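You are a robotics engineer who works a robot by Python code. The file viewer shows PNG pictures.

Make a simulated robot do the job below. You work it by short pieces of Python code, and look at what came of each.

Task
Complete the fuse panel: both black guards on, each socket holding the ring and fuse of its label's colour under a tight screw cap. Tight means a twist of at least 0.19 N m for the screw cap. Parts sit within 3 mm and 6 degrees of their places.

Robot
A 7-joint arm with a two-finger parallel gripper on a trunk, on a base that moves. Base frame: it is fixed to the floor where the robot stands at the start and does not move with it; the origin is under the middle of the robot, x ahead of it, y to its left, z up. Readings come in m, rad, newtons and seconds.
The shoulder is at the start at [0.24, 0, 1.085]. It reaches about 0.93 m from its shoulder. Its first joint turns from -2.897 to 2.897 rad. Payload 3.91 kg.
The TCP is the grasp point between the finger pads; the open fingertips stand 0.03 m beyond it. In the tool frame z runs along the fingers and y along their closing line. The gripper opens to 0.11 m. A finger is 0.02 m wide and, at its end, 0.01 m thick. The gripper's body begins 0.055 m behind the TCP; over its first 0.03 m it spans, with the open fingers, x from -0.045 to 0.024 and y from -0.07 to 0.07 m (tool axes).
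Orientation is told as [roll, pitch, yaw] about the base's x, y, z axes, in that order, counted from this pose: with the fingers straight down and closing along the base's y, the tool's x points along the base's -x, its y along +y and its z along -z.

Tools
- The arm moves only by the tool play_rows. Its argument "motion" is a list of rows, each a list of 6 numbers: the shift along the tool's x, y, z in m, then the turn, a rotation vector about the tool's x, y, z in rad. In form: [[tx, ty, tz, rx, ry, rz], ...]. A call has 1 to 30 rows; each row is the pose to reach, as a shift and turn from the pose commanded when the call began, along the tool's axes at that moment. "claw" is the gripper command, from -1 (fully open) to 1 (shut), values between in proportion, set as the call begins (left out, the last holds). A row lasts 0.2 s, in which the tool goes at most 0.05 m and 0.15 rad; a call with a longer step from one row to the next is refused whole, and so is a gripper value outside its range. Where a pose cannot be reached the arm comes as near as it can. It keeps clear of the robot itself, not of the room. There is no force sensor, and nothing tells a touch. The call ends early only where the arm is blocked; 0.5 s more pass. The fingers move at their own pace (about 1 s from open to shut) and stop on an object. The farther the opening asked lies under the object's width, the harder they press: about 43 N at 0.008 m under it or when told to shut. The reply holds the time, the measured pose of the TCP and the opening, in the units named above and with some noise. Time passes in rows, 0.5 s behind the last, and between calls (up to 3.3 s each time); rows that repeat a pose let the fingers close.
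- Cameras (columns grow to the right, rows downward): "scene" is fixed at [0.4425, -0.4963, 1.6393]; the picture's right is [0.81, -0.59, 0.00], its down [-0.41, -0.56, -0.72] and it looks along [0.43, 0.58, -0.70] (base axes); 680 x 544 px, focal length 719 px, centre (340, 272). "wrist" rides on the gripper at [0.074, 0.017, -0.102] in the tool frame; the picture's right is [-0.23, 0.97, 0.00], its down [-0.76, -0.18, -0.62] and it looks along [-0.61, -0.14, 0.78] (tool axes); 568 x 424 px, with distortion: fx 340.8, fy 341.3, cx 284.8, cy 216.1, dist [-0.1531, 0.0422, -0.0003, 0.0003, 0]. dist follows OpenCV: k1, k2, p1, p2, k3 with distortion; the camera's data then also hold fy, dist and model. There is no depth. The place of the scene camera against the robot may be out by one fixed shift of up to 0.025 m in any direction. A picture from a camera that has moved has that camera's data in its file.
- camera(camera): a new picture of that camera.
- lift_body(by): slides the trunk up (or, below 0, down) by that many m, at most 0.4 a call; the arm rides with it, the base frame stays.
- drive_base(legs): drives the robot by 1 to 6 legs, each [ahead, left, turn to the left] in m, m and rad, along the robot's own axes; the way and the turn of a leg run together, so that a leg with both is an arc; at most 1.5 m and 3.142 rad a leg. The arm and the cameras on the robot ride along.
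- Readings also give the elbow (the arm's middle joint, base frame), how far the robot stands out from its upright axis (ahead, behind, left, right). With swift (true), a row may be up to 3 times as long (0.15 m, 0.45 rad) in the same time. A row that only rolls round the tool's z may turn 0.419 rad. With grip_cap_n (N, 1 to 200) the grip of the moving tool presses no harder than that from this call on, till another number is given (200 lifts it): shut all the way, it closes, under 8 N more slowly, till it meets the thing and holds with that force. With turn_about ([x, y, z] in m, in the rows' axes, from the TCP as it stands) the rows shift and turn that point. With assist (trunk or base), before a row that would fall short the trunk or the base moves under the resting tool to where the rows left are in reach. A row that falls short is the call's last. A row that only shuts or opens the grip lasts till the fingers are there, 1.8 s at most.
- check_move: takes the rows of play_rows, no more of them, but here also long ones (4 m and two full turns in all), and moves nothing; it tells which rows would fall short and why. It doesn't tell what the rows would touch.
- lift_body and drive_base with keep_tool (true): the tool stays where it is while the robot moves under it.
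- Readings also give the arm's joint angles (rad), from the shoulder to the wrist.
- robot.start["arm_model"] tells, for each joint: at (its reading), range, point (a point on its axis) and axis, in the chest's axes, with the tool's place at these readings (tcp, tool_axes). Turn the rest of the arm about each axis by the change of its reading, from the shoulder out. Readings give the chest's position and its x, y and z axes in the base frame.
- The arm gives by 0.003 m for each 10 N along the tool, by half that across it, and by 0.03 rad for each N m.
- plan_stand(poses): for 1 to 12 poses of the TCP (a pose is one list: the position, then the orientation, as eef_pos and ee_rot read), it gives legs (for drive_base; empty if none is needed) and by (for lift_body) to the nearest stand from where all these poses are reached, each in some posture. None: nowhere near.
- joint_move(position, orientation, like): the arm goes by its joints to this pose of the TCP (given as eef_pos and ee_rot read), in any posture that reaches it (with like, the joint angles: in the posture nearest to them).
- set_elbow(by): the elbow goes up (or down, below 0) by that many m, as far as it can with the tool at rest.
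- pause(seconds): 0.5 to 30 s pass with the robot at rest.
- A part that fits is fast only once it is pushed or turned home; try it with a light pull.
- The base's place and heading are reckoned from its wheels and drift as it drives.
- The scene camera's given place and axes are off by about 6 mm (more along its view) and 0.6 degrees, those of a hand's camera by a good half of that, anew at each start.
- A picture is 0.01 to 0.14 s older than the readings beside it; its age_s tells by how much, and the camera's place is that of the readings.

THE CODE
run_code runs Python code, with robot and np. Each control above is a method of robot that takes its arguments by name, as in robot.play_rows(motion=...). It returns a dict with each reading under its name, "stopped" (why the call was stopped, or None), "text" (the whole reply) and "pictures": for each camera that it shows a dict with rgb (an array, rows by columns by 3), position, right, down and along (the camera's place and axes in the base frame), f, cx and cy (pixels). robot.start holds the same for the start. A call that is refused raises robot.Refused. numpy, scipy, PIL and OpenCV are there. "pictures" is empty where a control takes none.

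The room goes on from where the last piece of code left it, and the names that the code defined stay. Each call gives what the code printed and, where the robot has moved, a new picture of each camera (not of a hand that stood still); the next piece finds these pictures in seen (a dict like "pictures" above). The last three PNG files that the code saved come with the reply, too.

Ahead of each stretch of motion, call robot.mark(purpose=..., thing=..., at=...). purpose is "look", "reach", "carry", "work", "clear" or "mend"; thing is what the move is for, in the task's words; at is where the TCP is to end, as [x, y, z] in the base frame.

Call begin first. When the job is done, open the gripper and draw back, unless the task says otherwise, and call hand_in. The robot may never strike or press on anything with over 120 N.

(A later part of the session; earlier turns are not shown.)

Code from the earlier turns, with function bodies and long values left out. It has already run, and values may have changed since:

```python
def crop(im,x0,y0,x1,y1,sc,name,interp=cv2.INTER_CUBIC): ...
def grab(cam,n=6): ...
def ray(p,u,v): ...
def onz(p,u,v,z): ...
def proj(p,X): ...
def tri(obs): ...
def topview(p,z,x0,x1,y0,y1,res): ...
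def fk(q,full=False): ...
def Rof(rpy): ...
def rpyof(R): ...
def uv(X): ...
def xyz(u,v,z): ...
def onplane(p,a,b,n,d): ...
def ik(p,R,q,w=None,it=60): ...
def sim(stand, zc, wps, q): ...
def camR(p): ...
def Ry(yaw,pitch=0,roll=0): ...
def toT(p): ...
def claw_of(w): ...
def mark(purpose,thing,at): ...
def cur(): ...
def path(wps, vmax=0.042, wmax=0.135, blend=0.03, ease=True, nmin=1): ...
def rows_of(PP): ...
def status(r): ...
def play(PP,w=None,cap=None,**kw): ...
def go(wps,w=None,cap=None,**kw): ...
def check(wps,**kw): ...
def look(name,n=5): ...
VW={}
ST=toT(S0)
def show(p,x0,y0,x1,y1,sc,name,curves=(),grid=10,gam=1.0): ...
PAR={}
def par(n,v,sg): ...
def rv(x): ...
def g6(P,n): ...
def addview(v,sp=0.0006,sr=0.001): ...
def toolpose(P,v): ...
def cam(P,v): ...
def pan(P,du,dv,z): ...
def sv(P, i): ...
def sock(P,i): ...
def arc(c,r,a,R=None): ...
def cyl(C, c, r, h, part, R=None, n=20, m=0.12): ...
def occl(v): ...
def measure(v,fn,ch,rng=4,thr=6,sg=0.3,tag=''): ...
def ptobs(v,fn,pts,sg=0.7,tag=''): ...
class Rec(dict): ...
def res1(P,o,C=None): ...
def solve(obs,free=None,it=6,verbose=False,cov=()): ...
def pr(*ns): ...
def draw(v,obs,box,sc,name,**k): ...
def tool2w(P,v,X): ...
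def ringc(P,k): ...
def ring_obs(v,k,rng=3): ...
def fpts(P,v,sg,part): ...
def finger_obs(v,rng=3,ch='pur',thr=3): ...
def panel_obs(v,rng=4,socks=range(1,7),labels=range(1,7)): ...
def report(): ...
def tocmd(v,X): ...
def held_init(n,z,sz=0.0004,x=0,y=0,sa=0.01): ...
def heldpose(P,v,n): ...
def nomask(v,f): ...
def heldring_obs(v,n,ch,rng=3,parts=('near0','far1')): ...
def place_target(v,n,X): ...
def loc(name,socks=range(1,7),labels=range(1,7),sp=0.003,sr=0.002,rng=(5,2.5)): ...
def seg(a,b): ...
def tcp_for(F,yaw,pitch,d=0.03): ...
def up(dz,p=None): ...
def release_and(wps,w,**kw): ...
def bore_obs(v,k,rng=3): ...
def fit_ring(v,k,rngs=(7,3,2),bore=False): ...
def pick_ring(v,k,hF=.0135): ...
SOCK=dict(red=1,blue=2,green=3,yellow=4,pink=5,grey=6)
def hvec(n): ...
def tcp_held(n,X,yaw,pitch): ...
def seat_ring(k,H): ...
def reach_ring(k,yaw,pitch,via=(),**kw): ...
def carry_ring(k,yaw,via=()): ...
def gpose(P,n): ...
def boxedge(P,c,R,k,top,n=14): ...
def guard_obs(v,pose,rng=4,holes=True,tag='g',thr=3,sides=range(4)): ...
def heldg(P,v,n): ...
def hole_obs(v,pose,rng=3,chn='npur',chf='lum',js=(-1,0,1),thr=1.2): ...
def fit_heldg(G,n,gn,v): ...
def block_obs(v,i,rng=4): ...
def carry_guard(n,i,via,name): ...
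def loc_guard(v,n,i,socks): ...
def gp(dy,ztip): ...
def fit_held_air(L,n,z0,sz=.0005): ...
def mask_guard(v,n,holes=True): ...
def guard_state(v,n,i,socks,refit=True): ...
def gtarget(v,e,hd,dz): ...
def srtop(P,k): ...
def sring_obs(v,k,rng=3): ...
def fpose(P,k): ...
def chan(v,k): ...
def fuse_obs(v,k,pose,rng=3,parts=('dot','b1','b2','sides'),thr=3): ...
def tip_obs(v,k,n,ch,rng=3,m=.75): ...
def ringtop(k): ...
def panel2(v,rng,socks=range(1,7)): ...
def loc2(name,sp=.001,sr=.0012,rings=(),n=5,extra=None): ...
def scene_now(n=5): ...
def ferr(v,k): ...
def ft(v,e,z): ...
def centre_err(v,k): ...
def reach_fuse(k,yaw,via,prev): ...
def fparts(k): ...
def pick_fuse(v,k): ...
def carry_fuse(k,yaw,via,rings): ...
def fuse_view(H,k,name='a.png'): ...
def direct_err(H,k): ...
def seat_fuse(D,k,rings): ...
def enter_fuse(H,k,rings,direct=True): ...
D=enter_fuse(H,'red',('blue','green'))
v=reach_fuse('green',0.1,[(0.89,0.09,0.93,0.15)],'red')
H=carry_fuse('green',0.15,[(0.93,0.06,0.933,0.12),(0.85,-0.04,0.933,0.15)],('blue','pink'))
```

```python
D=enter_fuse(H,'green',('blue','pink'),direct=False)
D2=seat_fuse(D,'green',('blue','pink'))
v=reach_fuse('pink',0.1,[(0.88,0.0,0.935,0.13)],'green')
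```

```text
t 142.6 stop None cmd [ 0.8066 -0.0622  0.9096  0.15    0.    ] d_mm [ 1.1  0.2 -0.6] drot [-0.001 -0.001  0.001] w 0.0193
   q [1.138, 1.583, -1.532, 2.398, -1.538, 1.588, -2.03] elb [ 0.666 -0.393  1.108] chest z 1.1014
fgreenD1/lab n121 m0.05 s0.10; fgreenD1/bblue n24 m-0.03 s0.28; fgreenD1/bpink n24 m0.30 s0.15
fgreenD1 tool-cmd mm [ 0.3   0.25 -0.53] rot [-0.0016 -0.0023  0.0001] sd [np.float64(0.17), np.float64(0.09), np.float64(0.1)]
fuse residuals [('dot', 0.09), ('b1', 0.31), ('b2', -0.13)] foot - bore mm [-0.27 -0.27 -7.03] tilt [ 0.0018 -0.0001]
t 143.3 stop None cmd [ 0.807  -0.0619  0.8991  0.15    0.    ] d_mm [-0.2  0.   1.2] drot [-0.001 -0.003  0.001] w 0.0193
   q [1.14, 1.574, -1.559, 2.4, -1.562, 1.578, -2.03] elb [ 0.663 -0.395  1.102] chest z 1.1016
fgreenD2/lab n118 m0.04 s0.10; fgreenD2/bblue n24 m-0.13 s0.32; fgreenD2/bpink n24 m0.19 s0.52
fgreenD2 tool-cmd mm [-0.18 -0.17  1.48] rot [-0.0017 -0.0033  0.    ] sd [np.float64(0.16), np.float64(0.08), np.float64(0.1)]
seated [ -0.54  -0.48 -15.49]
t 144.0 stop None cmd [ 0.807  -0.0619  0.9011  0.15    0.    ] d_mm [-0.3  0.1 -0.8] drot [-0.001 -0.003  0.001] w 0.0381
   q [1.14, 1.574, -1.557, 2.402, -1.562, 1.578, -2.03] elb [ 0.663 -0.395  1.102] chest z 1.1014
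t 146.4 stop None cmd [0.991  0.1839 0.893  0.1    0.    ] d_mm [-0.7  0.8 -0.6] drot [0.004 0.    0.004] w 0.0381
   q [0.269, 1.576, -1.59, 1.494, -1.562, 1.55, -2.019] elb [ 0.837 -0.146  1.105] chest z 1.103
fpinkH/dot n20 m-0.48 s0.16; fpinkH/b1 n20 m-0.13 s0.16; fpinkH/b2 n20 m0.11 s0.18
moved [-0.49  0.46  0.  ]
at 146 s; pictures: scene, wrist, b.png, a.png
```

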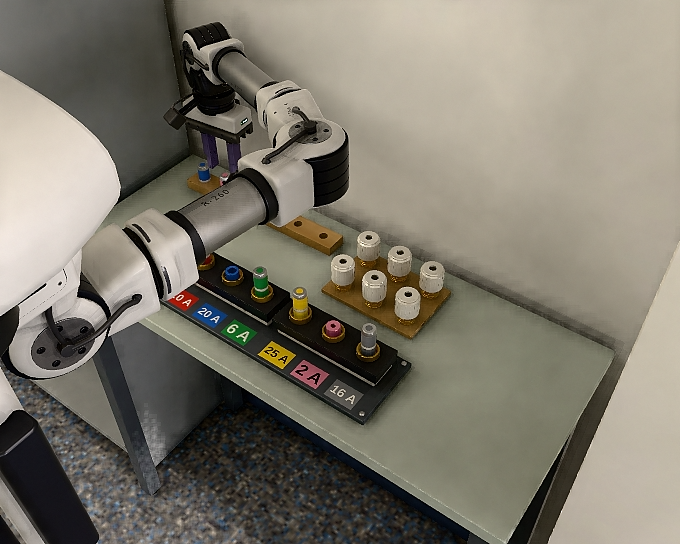

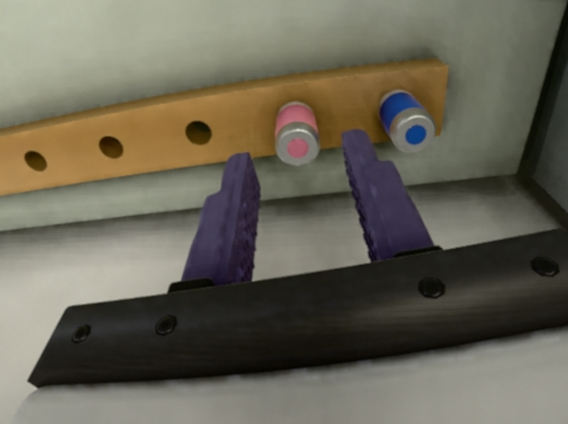

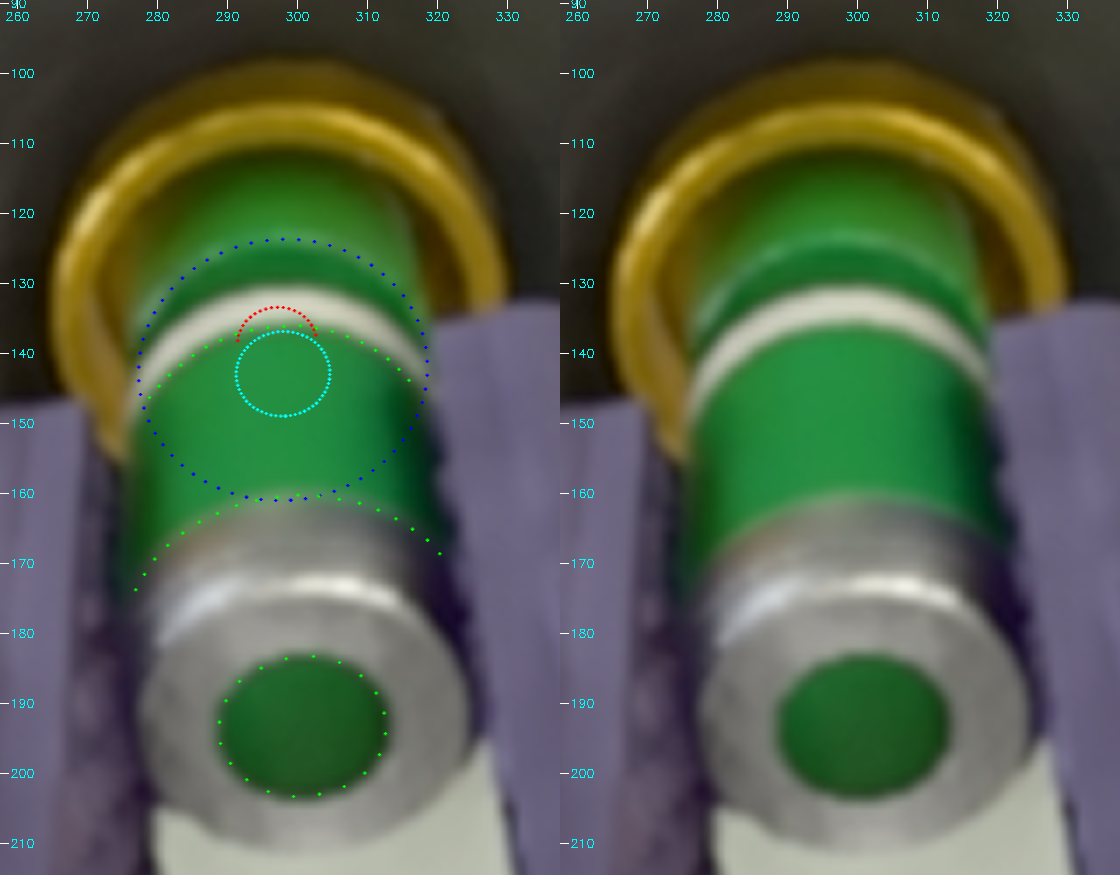

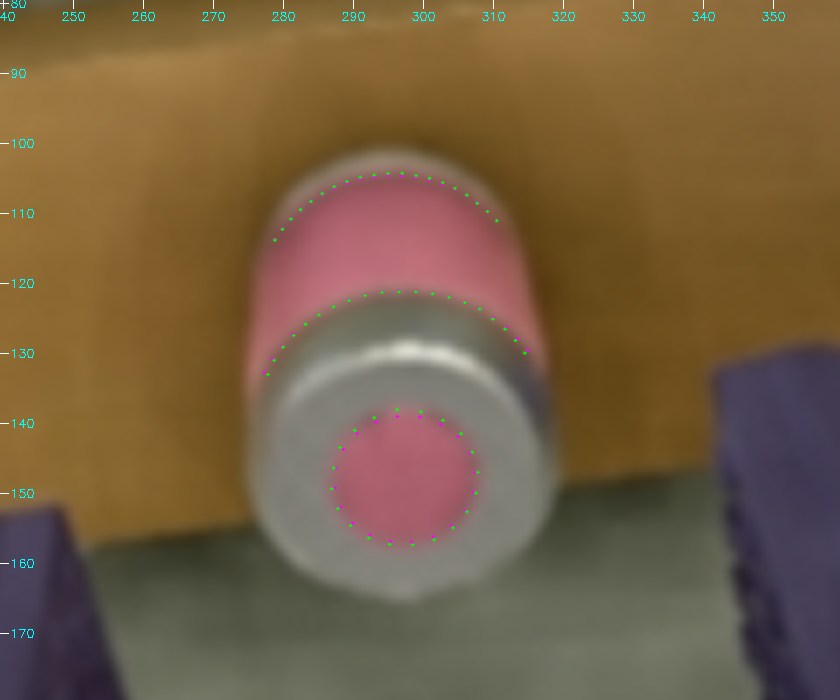

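```python
G=pick_fuse(v,'pink')
H=carry_fuse('pink',0.1,[(0.96,0.10,0.938,0.1),(0.862,-0.18,0.938,0.1)],()); fuse_view(H,'pink')
```

```text
t 147.5 stop None cmd [0.9903 0.184  0.8581 0.1    0.    ] d_mm [-0.5  1.   0.4] drot [ 0.006 -0.001  0.004] w 0.0381
   q [0.271, 1.532, -1.634, 1.496, -1.604, 1.501, -2.016] elb [ 0.839 -0.144  1.087] chest z 1.103
t 148.4 stop None cmd [0.9903 0.184  0.8581 0.1    0.    ] d_mm [-0.6  1.1  0.2] drot [ 0.006 -0.001  0.004] w 0.0196
   q [0.271, 1.532, -1.634, 1.496, -1.604, 1.501, -2.014] elb [ 0.839 -0.144  1.087] chest z 1.103
fpinkG/dot n20 m-0.56 s0.17; fpinkG/b1 n20 m-0.24 s0.17; fpinkG/b2 n19 m0.21 s0.14; fpinkG/b0 n20 m-0.02 s0.05
prior [ 0.11 -0.3  56.  ] [0.0053 0.002  0.003 ]
hfpink.x=-0.50±0.19, hfpink.y=-0.10±0.17, hfpink.z=55.70±0.35, hfpink.a=4.85±3.76, hfpink.b=5.43±3.48
t 152.1 stop None cmd [ 0.808  -0.1951  0.9169  0.1     0.    ] d_mm [ 0.1 -0.8 -1. ] drot [-0.001  0.004  0.003] w 0.0195
   q [1.499, 1.576, -1.494, 2.332, -1.51, 1.627, -2.409] elb [ 0.541 -0.437  1.105] chest z 1.097
fpinkP/lab n73 m0.05 s0.10
fpinkP tool-cmd mm [ 0.29 -0.64 -0.37] rot [-0.0014  0.0039  0.0025] sd [np.float64(0.14), np.float64(0.13), np.float64(0.15)]
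fuse residuals [('dot', -0.32), ('b1', -0.29), ('b2', 0.12)] foot - bore mm [ 0.08 -0.72  0.63] tilt [0.0088 0.0068]
at 152 s; pictures: scene, wrist, a.png
```

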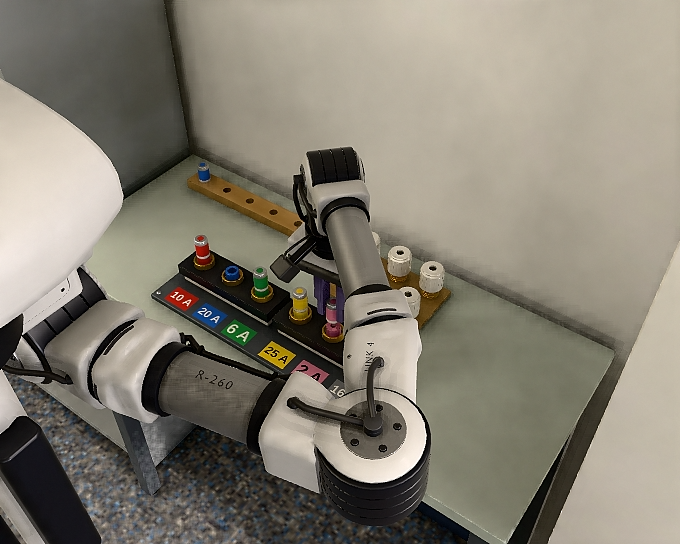

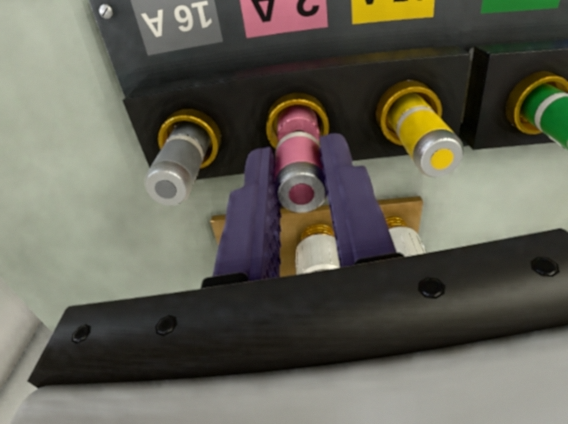

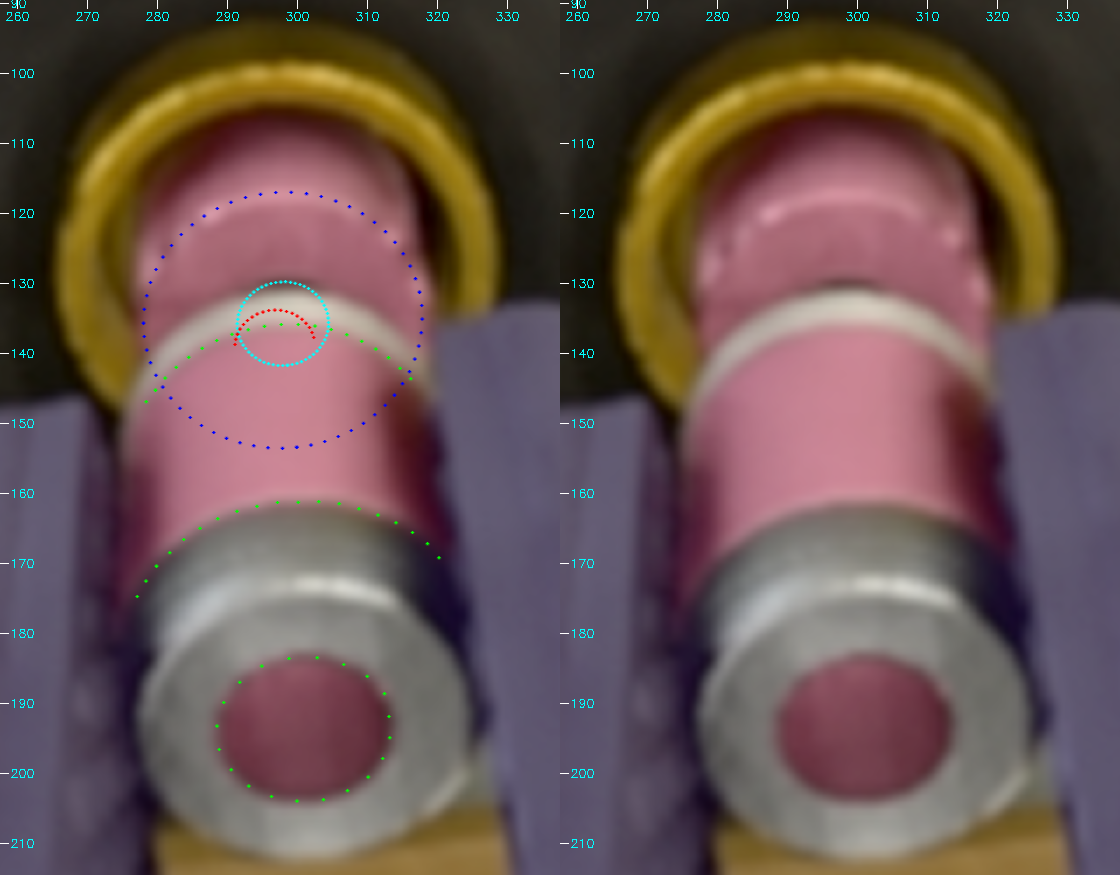

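```python
D=enter_fuse(H,'pink',(),direct=False)
D2=seat_fuse(D,'pink',())
v=reach_fuse('blue',0.1,[(0.865,-0.15,0.94,0.1)],'pink')
```

```text
t 152.9 stop None cmd [ 0.8079 -0.1946  0.9093  0.1     0.    ] d_mm [ 0.6 -0.6 -2.1] drot [-0.     0.004  0.002] w 0.0195
   q [1.497, 1.567, -1.515, 2.334, -1.532, 1.616, -2.407] elb [ 0.542 -0.442  1.096] chest z 1.0972
fpinkD1/lab n75 m0.06 s0.10
fpinkD1 tool-cmd mm [ 0.13 -0.2  -0.53] rot [-0.0022  0.0036  0.0022] sd [np.float64(0.2), np.float64(0.16), np.float64(0.16)]
fuse residuals [('dot', -0.36), ('b1', -0.31), ('b2', 0.04)] foot - bore mm [-0.12  0.18 -7.16] tilt [0.0085 0.0076]
t 153.5 stop None cmd [ 0.8082 -0.1949  0.899   0.1     0.    ] d_mm [-0.   0.3  2.2] drot [0.002 0.004 0.002] w 0.0195
   q [1.499, 1.559, -1.536, 2.334, -1.553, 1.606, -2.409] elb [ 0.543 -0.439  1.094] chest z 1.0974
fpinkD2/lab n75 m0.05 s0.10
fpinkD2 tool-cmd mm [-0.13  0.07  1.9 ] rot [-0.0009  0.0033  0.0022] sd [np.float64(0.19), np.float64(0.14), np.float64(0.15)]
seated [ -0.32   0.42 -15.08]
t 154.1 stop None cmd [ 0.8082 -0.1949  0.901   0.1     0.    ] d_mm [ 0.2  0.5 -0.2] drot [0.002 0.003 0.002] w 0.0383
   q [1.501, 1.557, -1.538, 2.337, -1.557, 1.604, -2.407] elb [ 0.543 -0.44   1.094] chest z 1.0971
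t 157.4 stop None cmd [0.9904 0.2387 0.893  0.1    0.    ] d_mm [-0.2  0.1 -1.2] drot [-0.     0.003  0.002] w 0.0383
   q [0.122, 1.593, -1.602, 1.367, -1.541, 1.546, -2.0] elb [ 0.842 -0.09   1.106] chest z 1.0989
fblueH/dot n20 m-0.02 s0.12; fblueH/b1 n20 m0.01 s0.05; fblueH/b2 n20 m-0.31 s0.32
moved [0.06 0.44 0.  ]
at 157 s; pictures: scene, wrist, b.png, a.png
```

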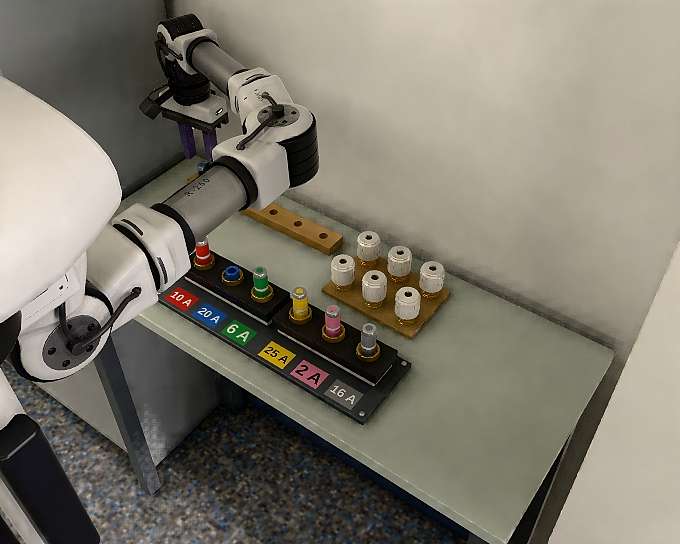

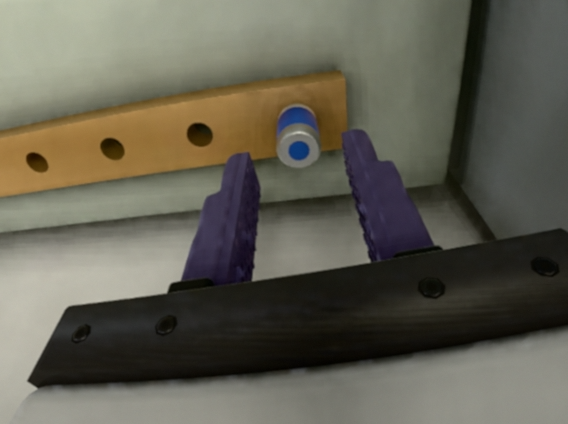

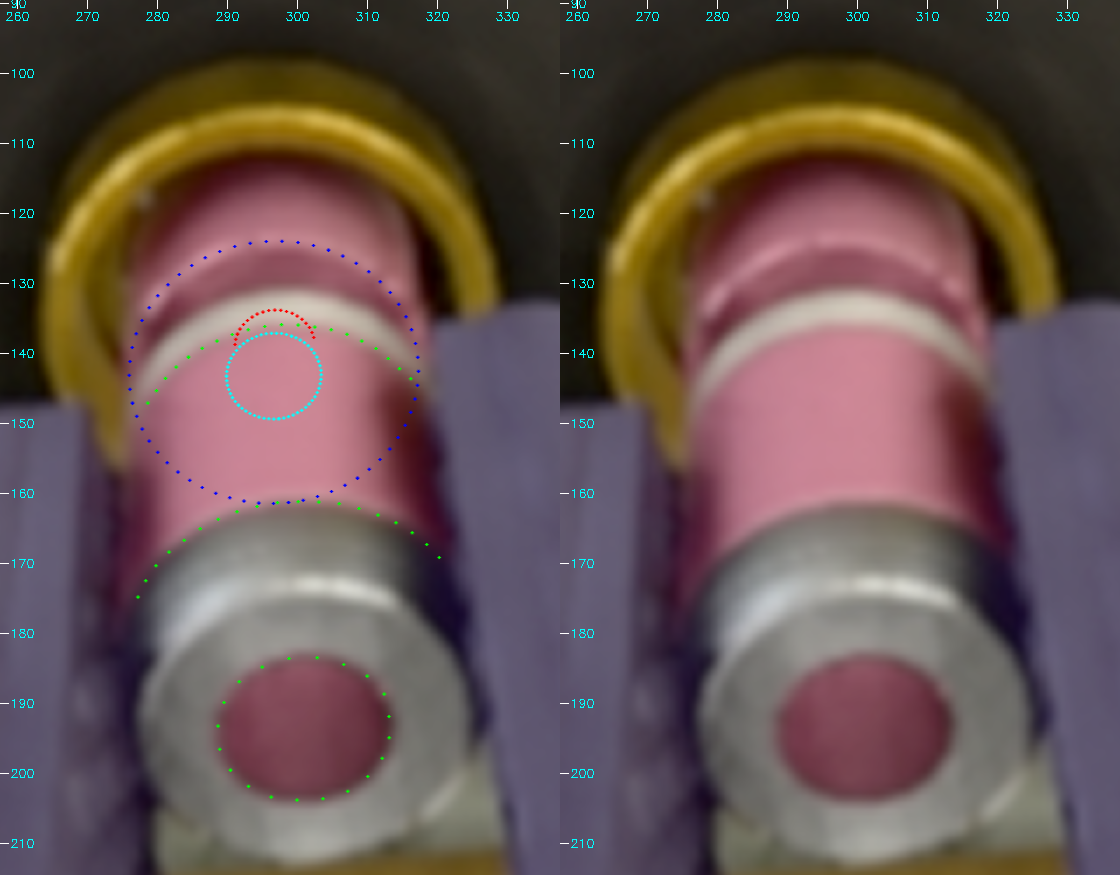

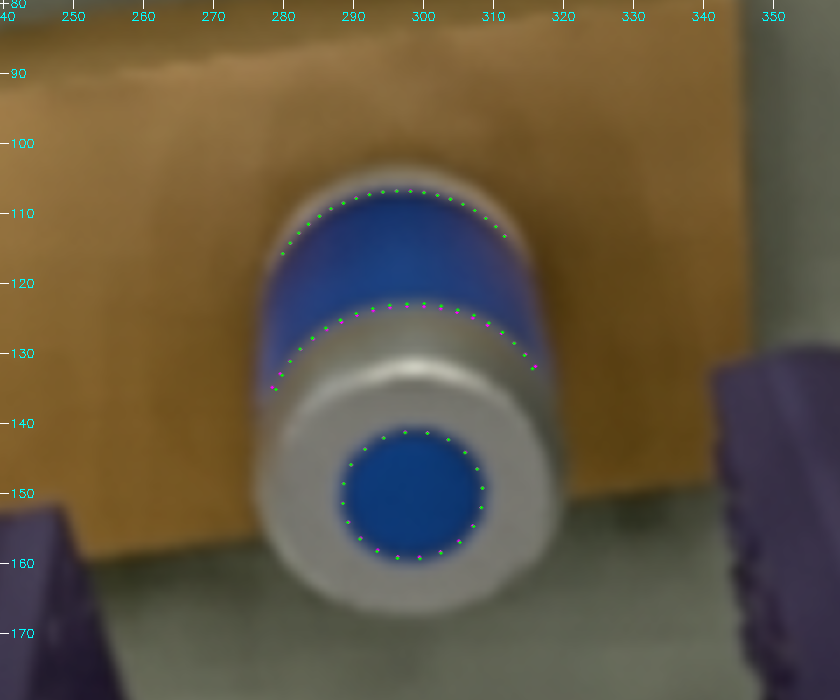

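```python
G=pick_fuse(v,'blue')
H=carry_fuse('blue',0.15,[(0.95,0.16,0.934,0.12),(0.862,0.012,0.934,0.15)],()); fuse_view(H,'blue')
```

```text
t 158.4 stop None cmd [0.9906 0.2391 0.8584 0.1    0.    ] d_mm [ 0.8  1.5 -0. ] drot [-0.     0.001  0.001] w 0.0383
   q [0.12, 1.55, -1.639, 1.36, -1.576, 1.501, -2.002] elb [ 0.844 -0.087  1.09 ] chest z 1.0989
t 159.7 stop None cmd [0.9906 0.2391 0.8584 0.1    0.    ] d_mm [ 0.8  1.6 -0.1] drot [-0.     0.001  0.001] w 0.0194
   q [0.12, 1.55, -1.639, 1.361, -1.576, 1.501, -2.0] elb [ 0.844 -0.087  1.09 ] chest z 1.0989
fblueG/dot n20 m-0.17 s0.08; fblueG/b1 n20 m0.13 s0.08; fblueG/b2 n20 m-0.07 s0.28; fblueG/b0 n20 m-0.04 s0.22
prior [-0.08 -0.07 56.  ] [ 0.0012 -0.0014  0.0004]
hfblue.x=0.48±0.19, hfblue.y=0.05±0.17, hfblue.z=55.98±0.34, hfblue.a=0.83±3.68, hfblue.b=-4.43±3.41
t 162.8 stop None cmd [ 0.8081 -0.0019  0.9172  0.15    0.    ] d_mm [-0.2 -0.2 -1. ] drot [0.003 0.005 0.001] w 0.0194
   q [0.948, 1.616, -1.506, 2.363, -1.489, 1.581, -1.873] elb [ 0.718 -0.354  1.118] chest z 1.0953
fblueP/lab n103 m0.01 s0.09
fblueP tool-cmd mm [-0.48 -0.61 -1.1 ] rot [0.0028 0.0043 0.0002] sd [np.float64(0.13), np.float64(0.1), np.float64(0.13)]
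fuse residuals [('dot', -0.08), ('b1', 0.03), ('b2', 0.03)] foot - bore mm [-0.72 -0.45 -0.1 ] tilt [-0.0002 -0.0027]
at 163 s; pictures: scene, wrist, a.png
```

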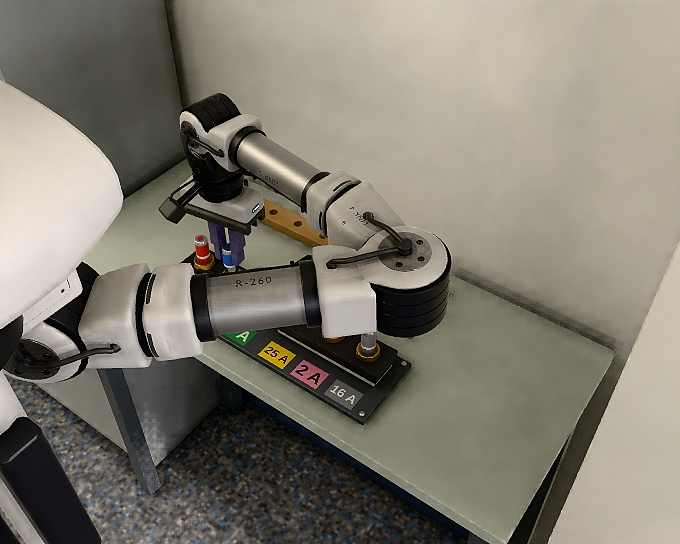

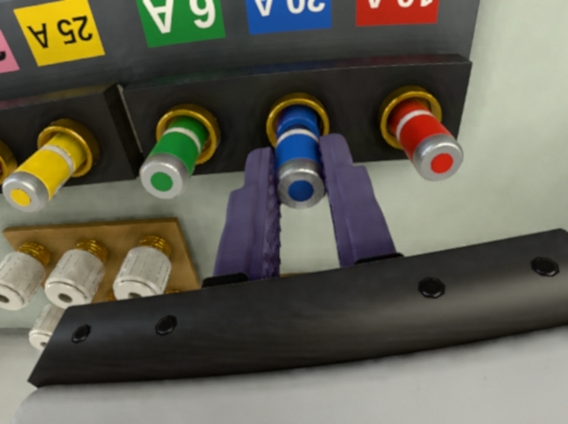

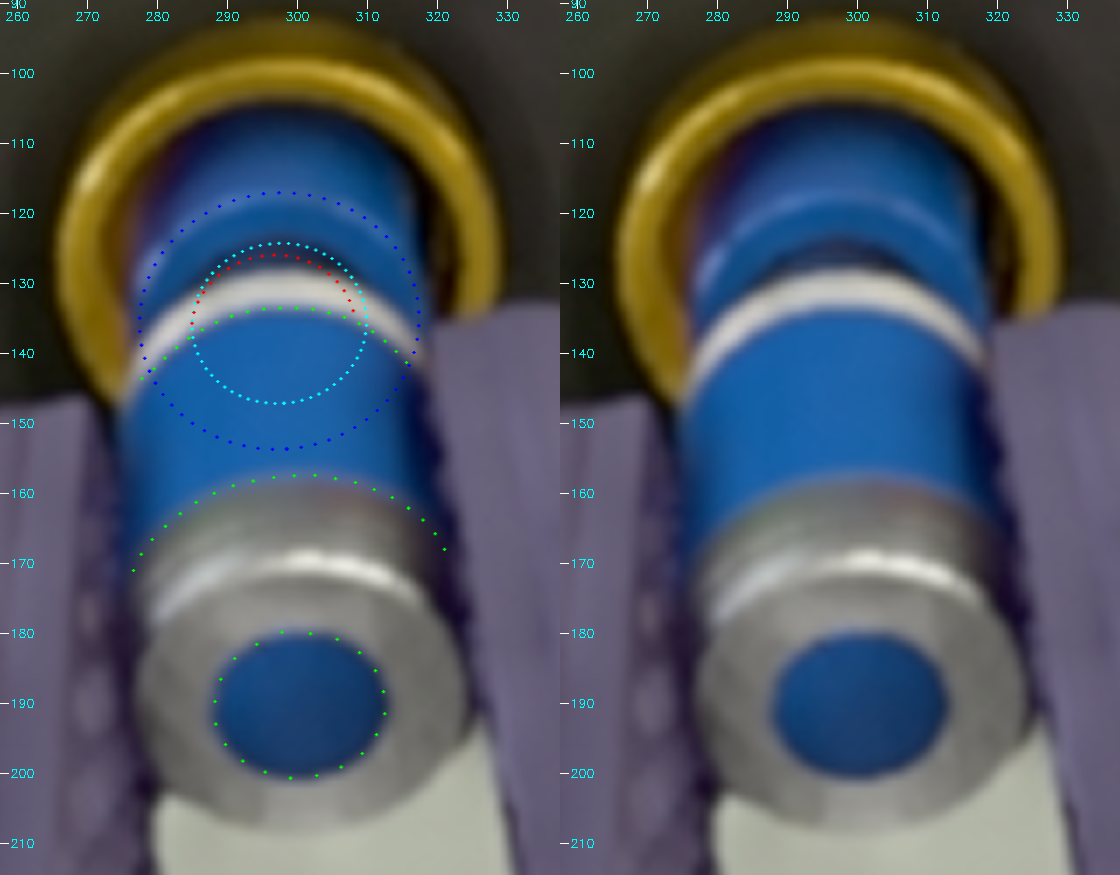

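```python
D=enter_fuse(H,'blue',())
D2=seat_fuse(D,'blue',())
CS=cam(PAR,ST)
CPX={1:(343,261.2),2:(374.6,277.2),3:(408,294),4:(368.6,237.6),5:(400,252.4),6:(432.6,268.2)}
fy=VW['fyL']; Cf=cam(PAR,fy); Cg=cam(PAR,VW['gRP'])
print(tri([(CS,*CPX[1]),(Cf,50,49),(Cg,546,93)])); print(tri([(CS,*CPX[4]),(Cf,123.5,183)])); print(tri([(CS,*CPX[2]),(Cg,520,200)])); print(tri([(CS,*CPX[5]),(Cf,36,203)]))
show(VW['blueH'],410,0,568,140,8,'a.png'); show(VW['gRD2'],450,40,568,250,5,'b.png'); show(VW['greyP'],400,130,568,260,8,'c.png')
```

```text
bore shift [np.float64(-0.53), np.float64(-0.09)] n 15
err [-0.19 -0.36 -0.1 ]
t 163.7 stop None cmd [ 0.8082 -0.0017  0.9103  0.15    0.    ] d_mm [ 0.7  0.8 -0.5] drot [0.003 0.005 0.001] w 0.0194
   q [0.946, 1.611, -1.524, 2.361, -1.506, 1.574, -1.873] elb [ 0.721 -0.351  1.111] chest z 1.0952
fblueD1/lab n96 m0.02 s0.09
fblueD1 tool-cmd mm [ 0.3  -0.34 -0.45] rot [0.0024 0.0042 0.0002] sd [np.float64(0.2), np.float64(0.11), np.float64(0.16)]
fuse residuals [('dot', -0.06), ('b1', 0.09), ('b2', 0.01)] foot - bore mm [ 0.19  0.04 -6.35] tilt [-0.0004 -0.0022]
t 164.4 stop None cmd [ 0.808  -0.0014  0.8992  0.15    0.    ] d_mm [ 1.  -0.5  1.2] drot [ 0.001 -0.001  0.001] w 0.0194
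   q [0.946, 1.6, -1.548, 2.363, -1.532, 1.562, -1.873] elb [ 0.721 -0.353  1.109] chest z 1.0955
fblueD2/lab n91 m0.02 s0.09
fblueD2 tool-cmd mm [ 0.28 -0.63  2.29] rot [0.0022 0.0005 0.0002] sd [np.float64(0.19), np.float64(0.11), np.float64(0.15)]
seated [  0.25  -0.35 -14.76]
(array([ 0.91352, -0.14957,  0.87393]), [np.float64(0.011481007256532779), np.float64(0.02482429542344168), np.float64(0.03137085424794851)])
(array([ 0.99323, -0.12999,  0.862  ]), [np.float64(0.0005309608033123866), np.float64(0.0005309608033122431)])
(array([ 0.89016, -0.21107,  0.90317]), [np.float64(0.0019964297943124024), np.float64(0.0019964297943128083)])
(array([ 0.99235, -0.19015,  0.86258]), [np.float64(0.00017938923836503015), np.float64(0.0001793892383651601)])
at 164 s; pictures: scene, wrist, a.png, b.png, c.png
```

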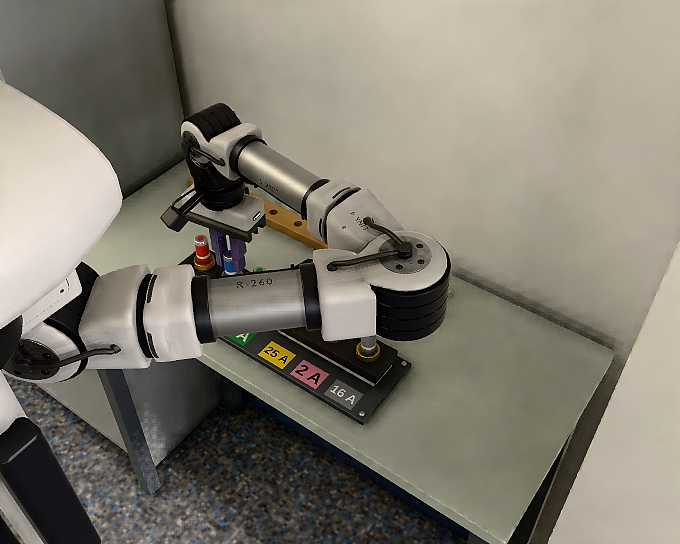

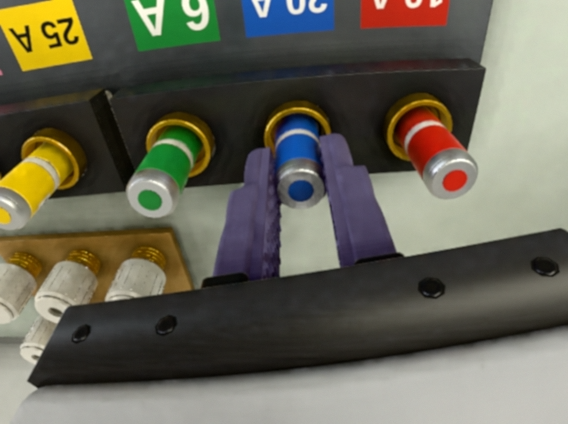

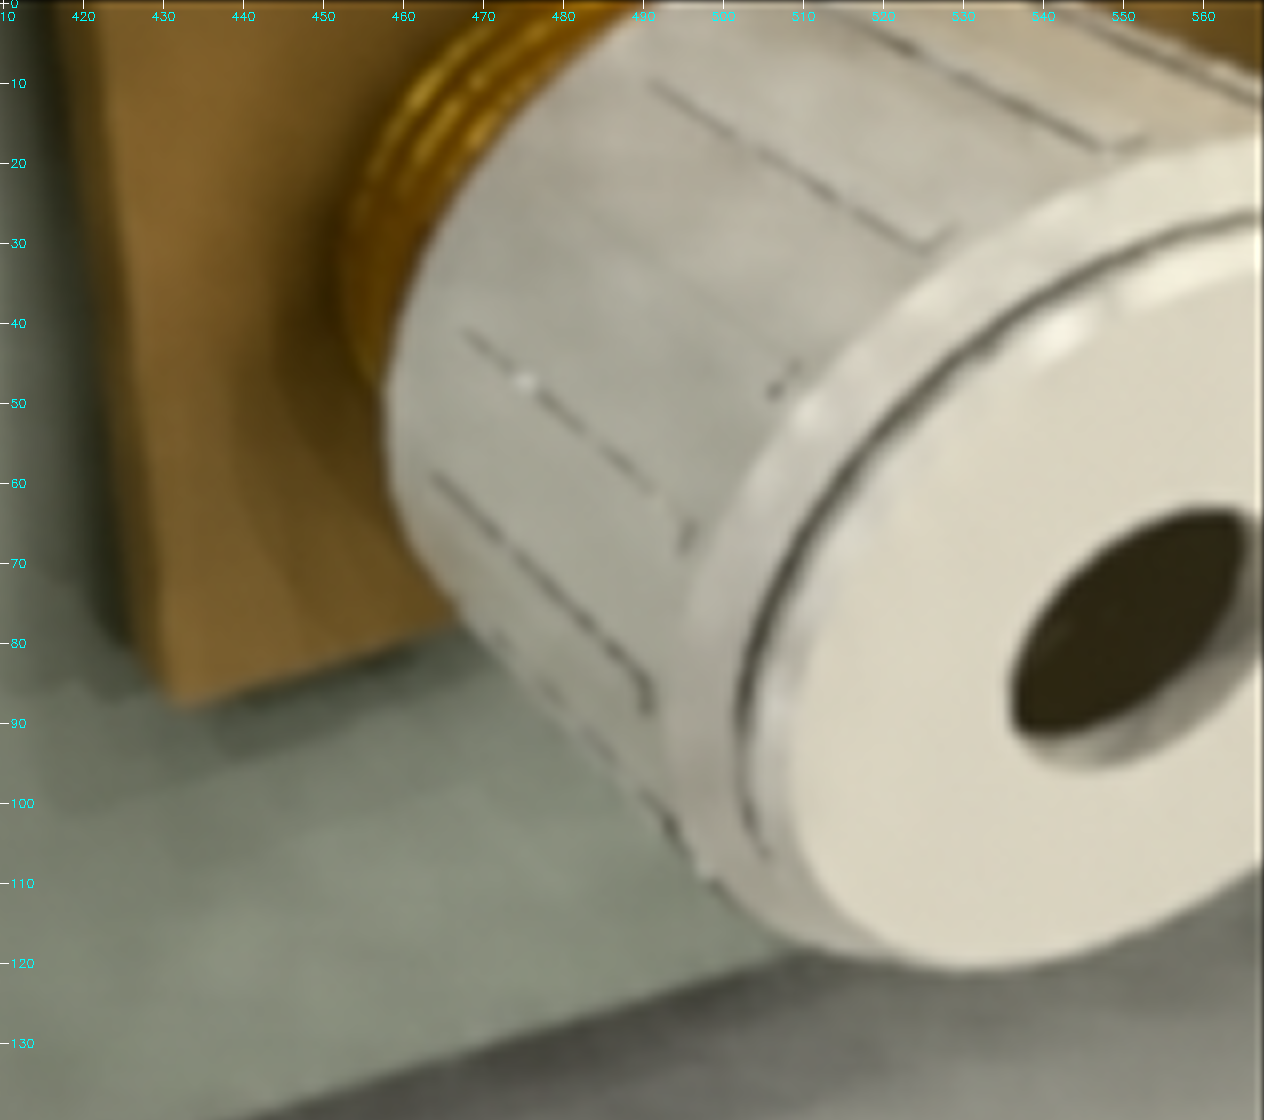

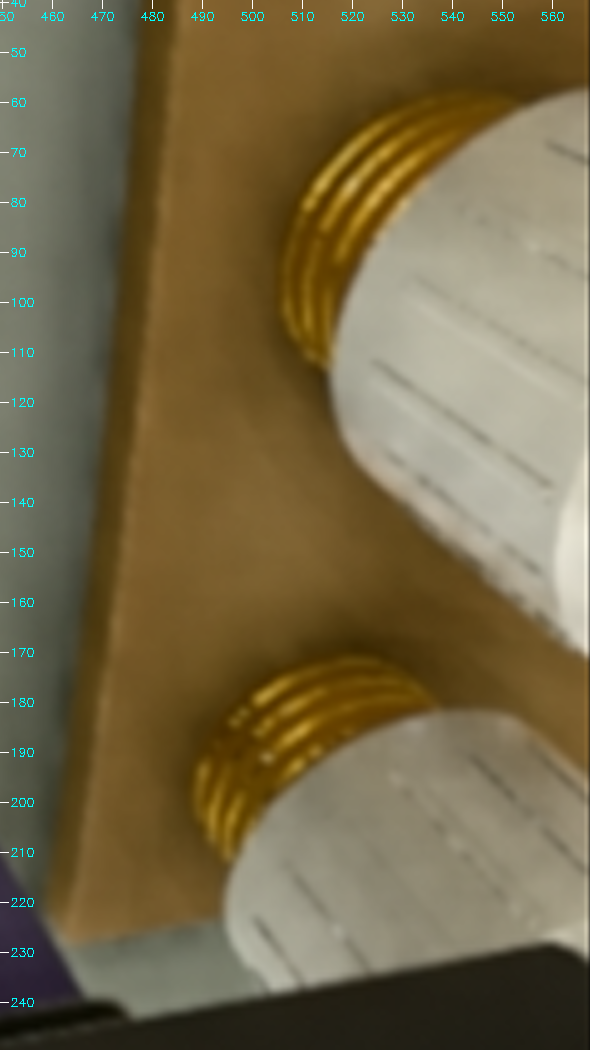

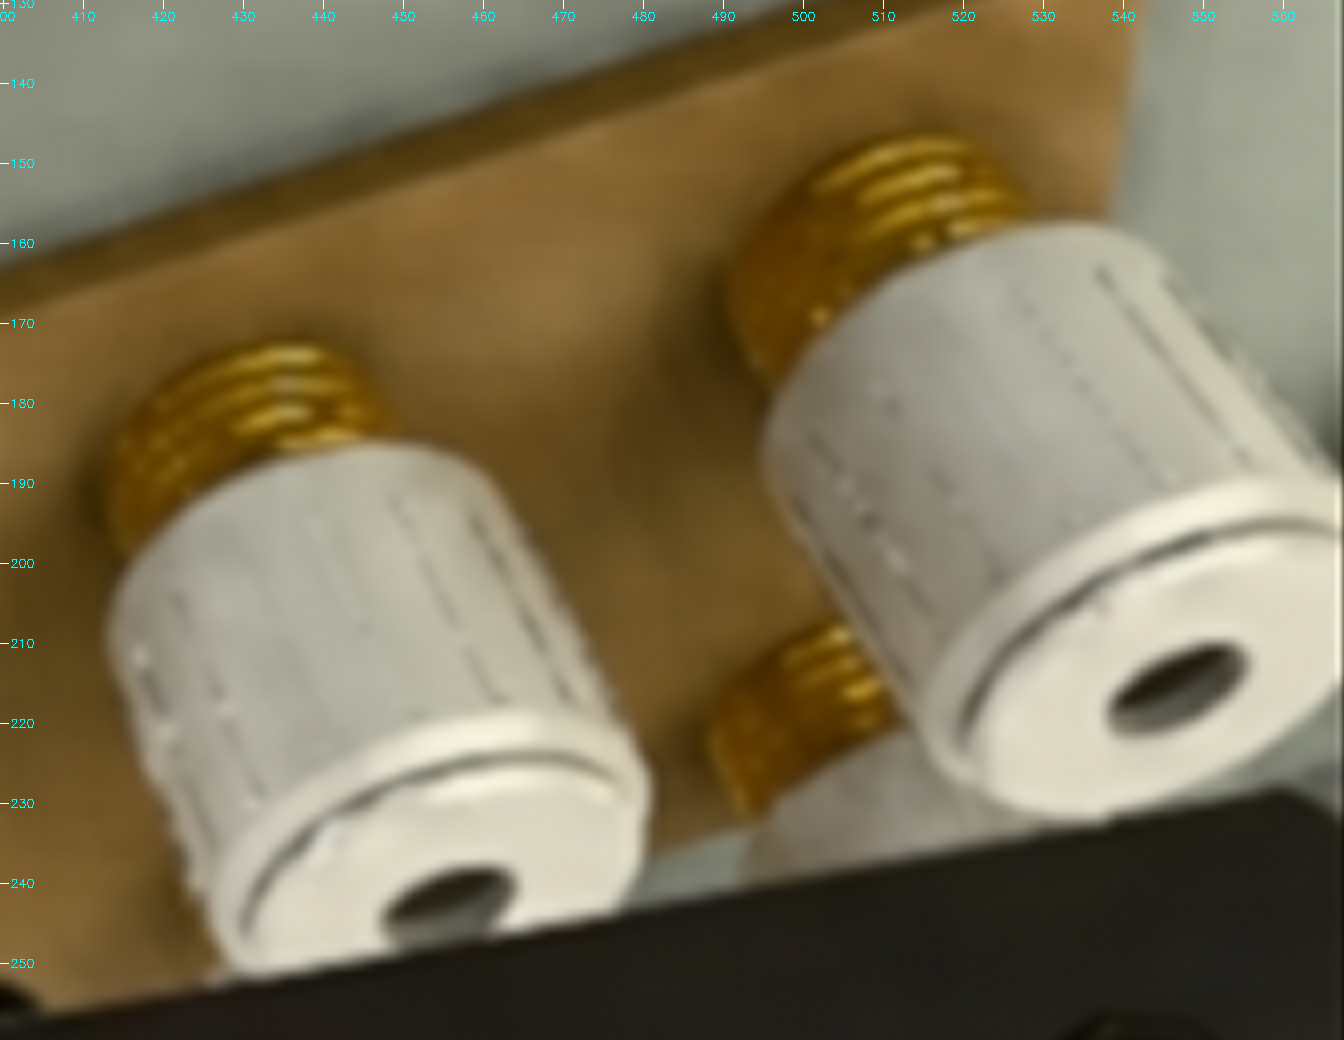

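```python
for i,px in CPX.items():
    X=onz(CS,*px,.8623); par('c%d.u'%i,X[0],.003); par('c%d.v'%i,X[1],.003)
par('ctop',.8623,.002); par('cr',.0172,.001);par('cH',.036,.003);par('ci',.0055,.001);par('ct',.0155,.001);par('cs',.013,.0005);par('cL',.055,.003)
def cpose(P,i): return np.array([P['c%d.u'%i],P['c%d.v'%i],P['ctop']]),np.eye(3)   # top centre
def cap_obs(v,pose,rng=3,parts=('win','hb','far','sl'),far_ch='lum'):
    o=[]
    def cy(P,C,r,z0,z1,part,**kw):
        c,R=pose(P); return cyl(C,c+R[:,2]*z0,r,z1-z0,part,R,**kw)
    if 'win' in parts: o.append(measure(v,lambda P,C:cy(P,C,P['ci'],-.01,0,'near1',m=.1),'dark',rng,6,sg=.3,tag='win'))
    if 'winf' in parts: o.append(measure(v,lambda P,C:cy(P,C,P['ci'],-.01,0,'far1',m=.1),'dark',rng,3,sg=.4,tag='winf'))
    if 'hb' in parts: o.append(measure(v,lambda P,C:cy(P,C,P['cr'],-P['cH'],0,'near0',m=.15),'B',rng,6,sg=.3,tag='hb'))
    if 'far' in parts: o.append(measure(v,lambda P,C:cy(P,C,P['ct'],-.01,0,'far1',m=.5),far_ch,rng,4,sg=.4,tag='far'))
    if 'side' in parts:
        for s_ in('sa','sb'): o.append(measure(v,lambda P,C,s_=s_:cy(P,C,P['cr'],-P['cH'],-.006,s_),'B',rng,6,sg=.6,tag='side'))
    if 'sl' in parts: o.append(measure(v,lambda P,C:cy(P,C,P['cs'],-P['cL'],0,'near0',m=.4),'yel',rng,1.5,sg=.8,tag='sl'))
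    return [x for x in o if x]
CV={1:['S','fyH','fyL','fredP','greenP','blueP'],2:['S','greyP','gRP','fredP','greenP','blueP','A'],3:['S','greyP','gRP','greenP','fgreenP','A'],4:['S','fyH','fyL','fgreyH'],5:['S','fyH','fyL'],6:['S','blueH']}
for n in set(sum(CV.values(),[])): VW[n].pop('_m',None)
for rng in(4,2.5,2):
    oc=sum([cap_obs(VW[n],lambda P,i=i:cpose(P,i),rng,('win','hb','far')+(('sl',) if n in('greyP','gRP','greenP','blueP','fredP') else())) for i in CV for n in CV[i]],[])
    solve(oc,free=lambda n:(n[0]=='c' and n[1] in'123456') or n in('ctop','cr','cH','ci','ct','cs','cL') or n.startswith(('fyH.','fyL.','blueH.','fgreyH.')),verbose=rng==2)
pr('ctop','cr','cH','ci','ct','cs','cL'); [pr('c%d.u'%i,'c%d.v'%i) for i in CV]
draw(VW['gRP'],oc,(440,10,568,240),5,'a.png'); draw(VW['greyP'],oc,(400,130,568,260),8,'b.png')
for k,i in SOCK.items():
    par('sf_'+k+'.u',0,.001);par('sf_'+k+'.v',0,.001);par('sf_'+k+'.z',.0046,.001)
def sfpose(P,k): return sock(P,SOCK[k])+np.array([P['sf_'+k+'.u'],P['sf_'+k+'.v'],P['sf_'+k+'.z']]),np.eye(3)
FS={'red':['fblueP','fblueD1','fblueD2','fgreenP','fgreenD1'],'green':['fblueP','fblueD1','fblueD2','fpinkP'],'yellow':['fgreenP','fgreenD1','fpinkP','fpinkD1','fblueP'],'grey':['fpinkP','fpinkD1','fpinkD2']}
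for k in FS:
    for rng in(3,2):
        o=sum([fuse_obs(VW[n],k,lambda P:sfpose(P,k),rng,('dot','b1') if k=='grey' else('dot','b1','b2')) for n in FS[k]],[]); solve(o,free=lambda n:n.startswith('sf_'+k))
    pr(*['sf_'+k+'.'+x for x in 'uvz'])
```

```text
S/win n120 m-0.01 s0.14; S/hb n120 m0.04 s0.11; S/far n120 m0.13 s0.12; fyH/win n60 m-0.01 s0.15; fyH/hb n50 m-0.01 s0.29; fyH/far n44 m0.03 s0.21; fyL/win n60 m-0.01 s0.11; fyL/hb n55 m-0.02 s0.36; fyL/far n59 m0.03 s0.32; fredP/win n15 m0.07 s0.07; fredP/hb n35 m-0.09 s0.17; fredP/far n13 m0.18 s0.07; fredP/sl n36 m-0.23 s0.28; greenP/hb n51 m0.01 s0.29; greenP/sl n51 m0.11 s0.69; blueP/hb n40 m0.00 s0.30; blueP/sl n38 m0.12 s0.40; greyP/hb n20 m-0.10 s0.21; greyP/sl n18 m-0.14 s0.31; gRP/win n40 m0.03 s0.32; gRP/hb n40 m-0.04 s0.41; gRP/far n29 m0.04 s0.23; gRP/sl n40 m-0.28 s0.36; blueP/far n7 m-0.04 s0.10; A/win n40 m0.29 s0.13; A/hb n35 m-0.02 s0.50; A/far n40 m-0.06 s0.17; greenP/win n17 m0.17 s0.09; greenP/far n13 m0.04 s0.06; fgreenP/hb n20 m-0.24 s0.23; fgreenP/far n7 m0.26 s0.12; fgreyH/win n20 m0.10 s0.06; fgreyH/hb n20 m-0.01 s0.23; fgreyH/far n16 m0.07 s0.09; blueH/win n19 m-0.09 s0.13; blueH/hb n13 m0.11 s0.19; blueH/far n8 m0.05 s0.20
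ctop=863.31±0.08, cr=18.34±0.06, cH=35.91±0.11, ci=5.65±0.05, ct=15.76±0.07, cs=13.49±0.28, cL=53.61±0.37
c1.u=922.97±0.11, c1.v=-128.93±0.09
c2.u=922.69±0.08, c2.v=-188.84±0.06
c3.u=922.39±0.09, c3.v=-248.78±0.09
c4.u=992.79±0.14, c4.v=-129.45±0.11
c5.u=992.35±0.15, c5.v=-189.36±0.14
c6.u=992.13±0.25, c6.v=-249.24±0.23
sf_red.u=0.37±0.09, sf_red.v=-0.22±0.10, sf_red.z=4.53±0.16
sf_green.u=-0.62±0.08, sf_green.v=-0.56±0.06, sf_green.z=4.79±0.12
sf_yellow.u=0.46±0.05, sf_yellow.v=-0.12±0.04, sf_yellow.z=4.87±0.06
sf_grey.u=-0.44±0.20, sf_grey.v=0.82±0.17, sf_grey.z=6.14±0.35
at 164 s; pictures: a.png, b.png
```

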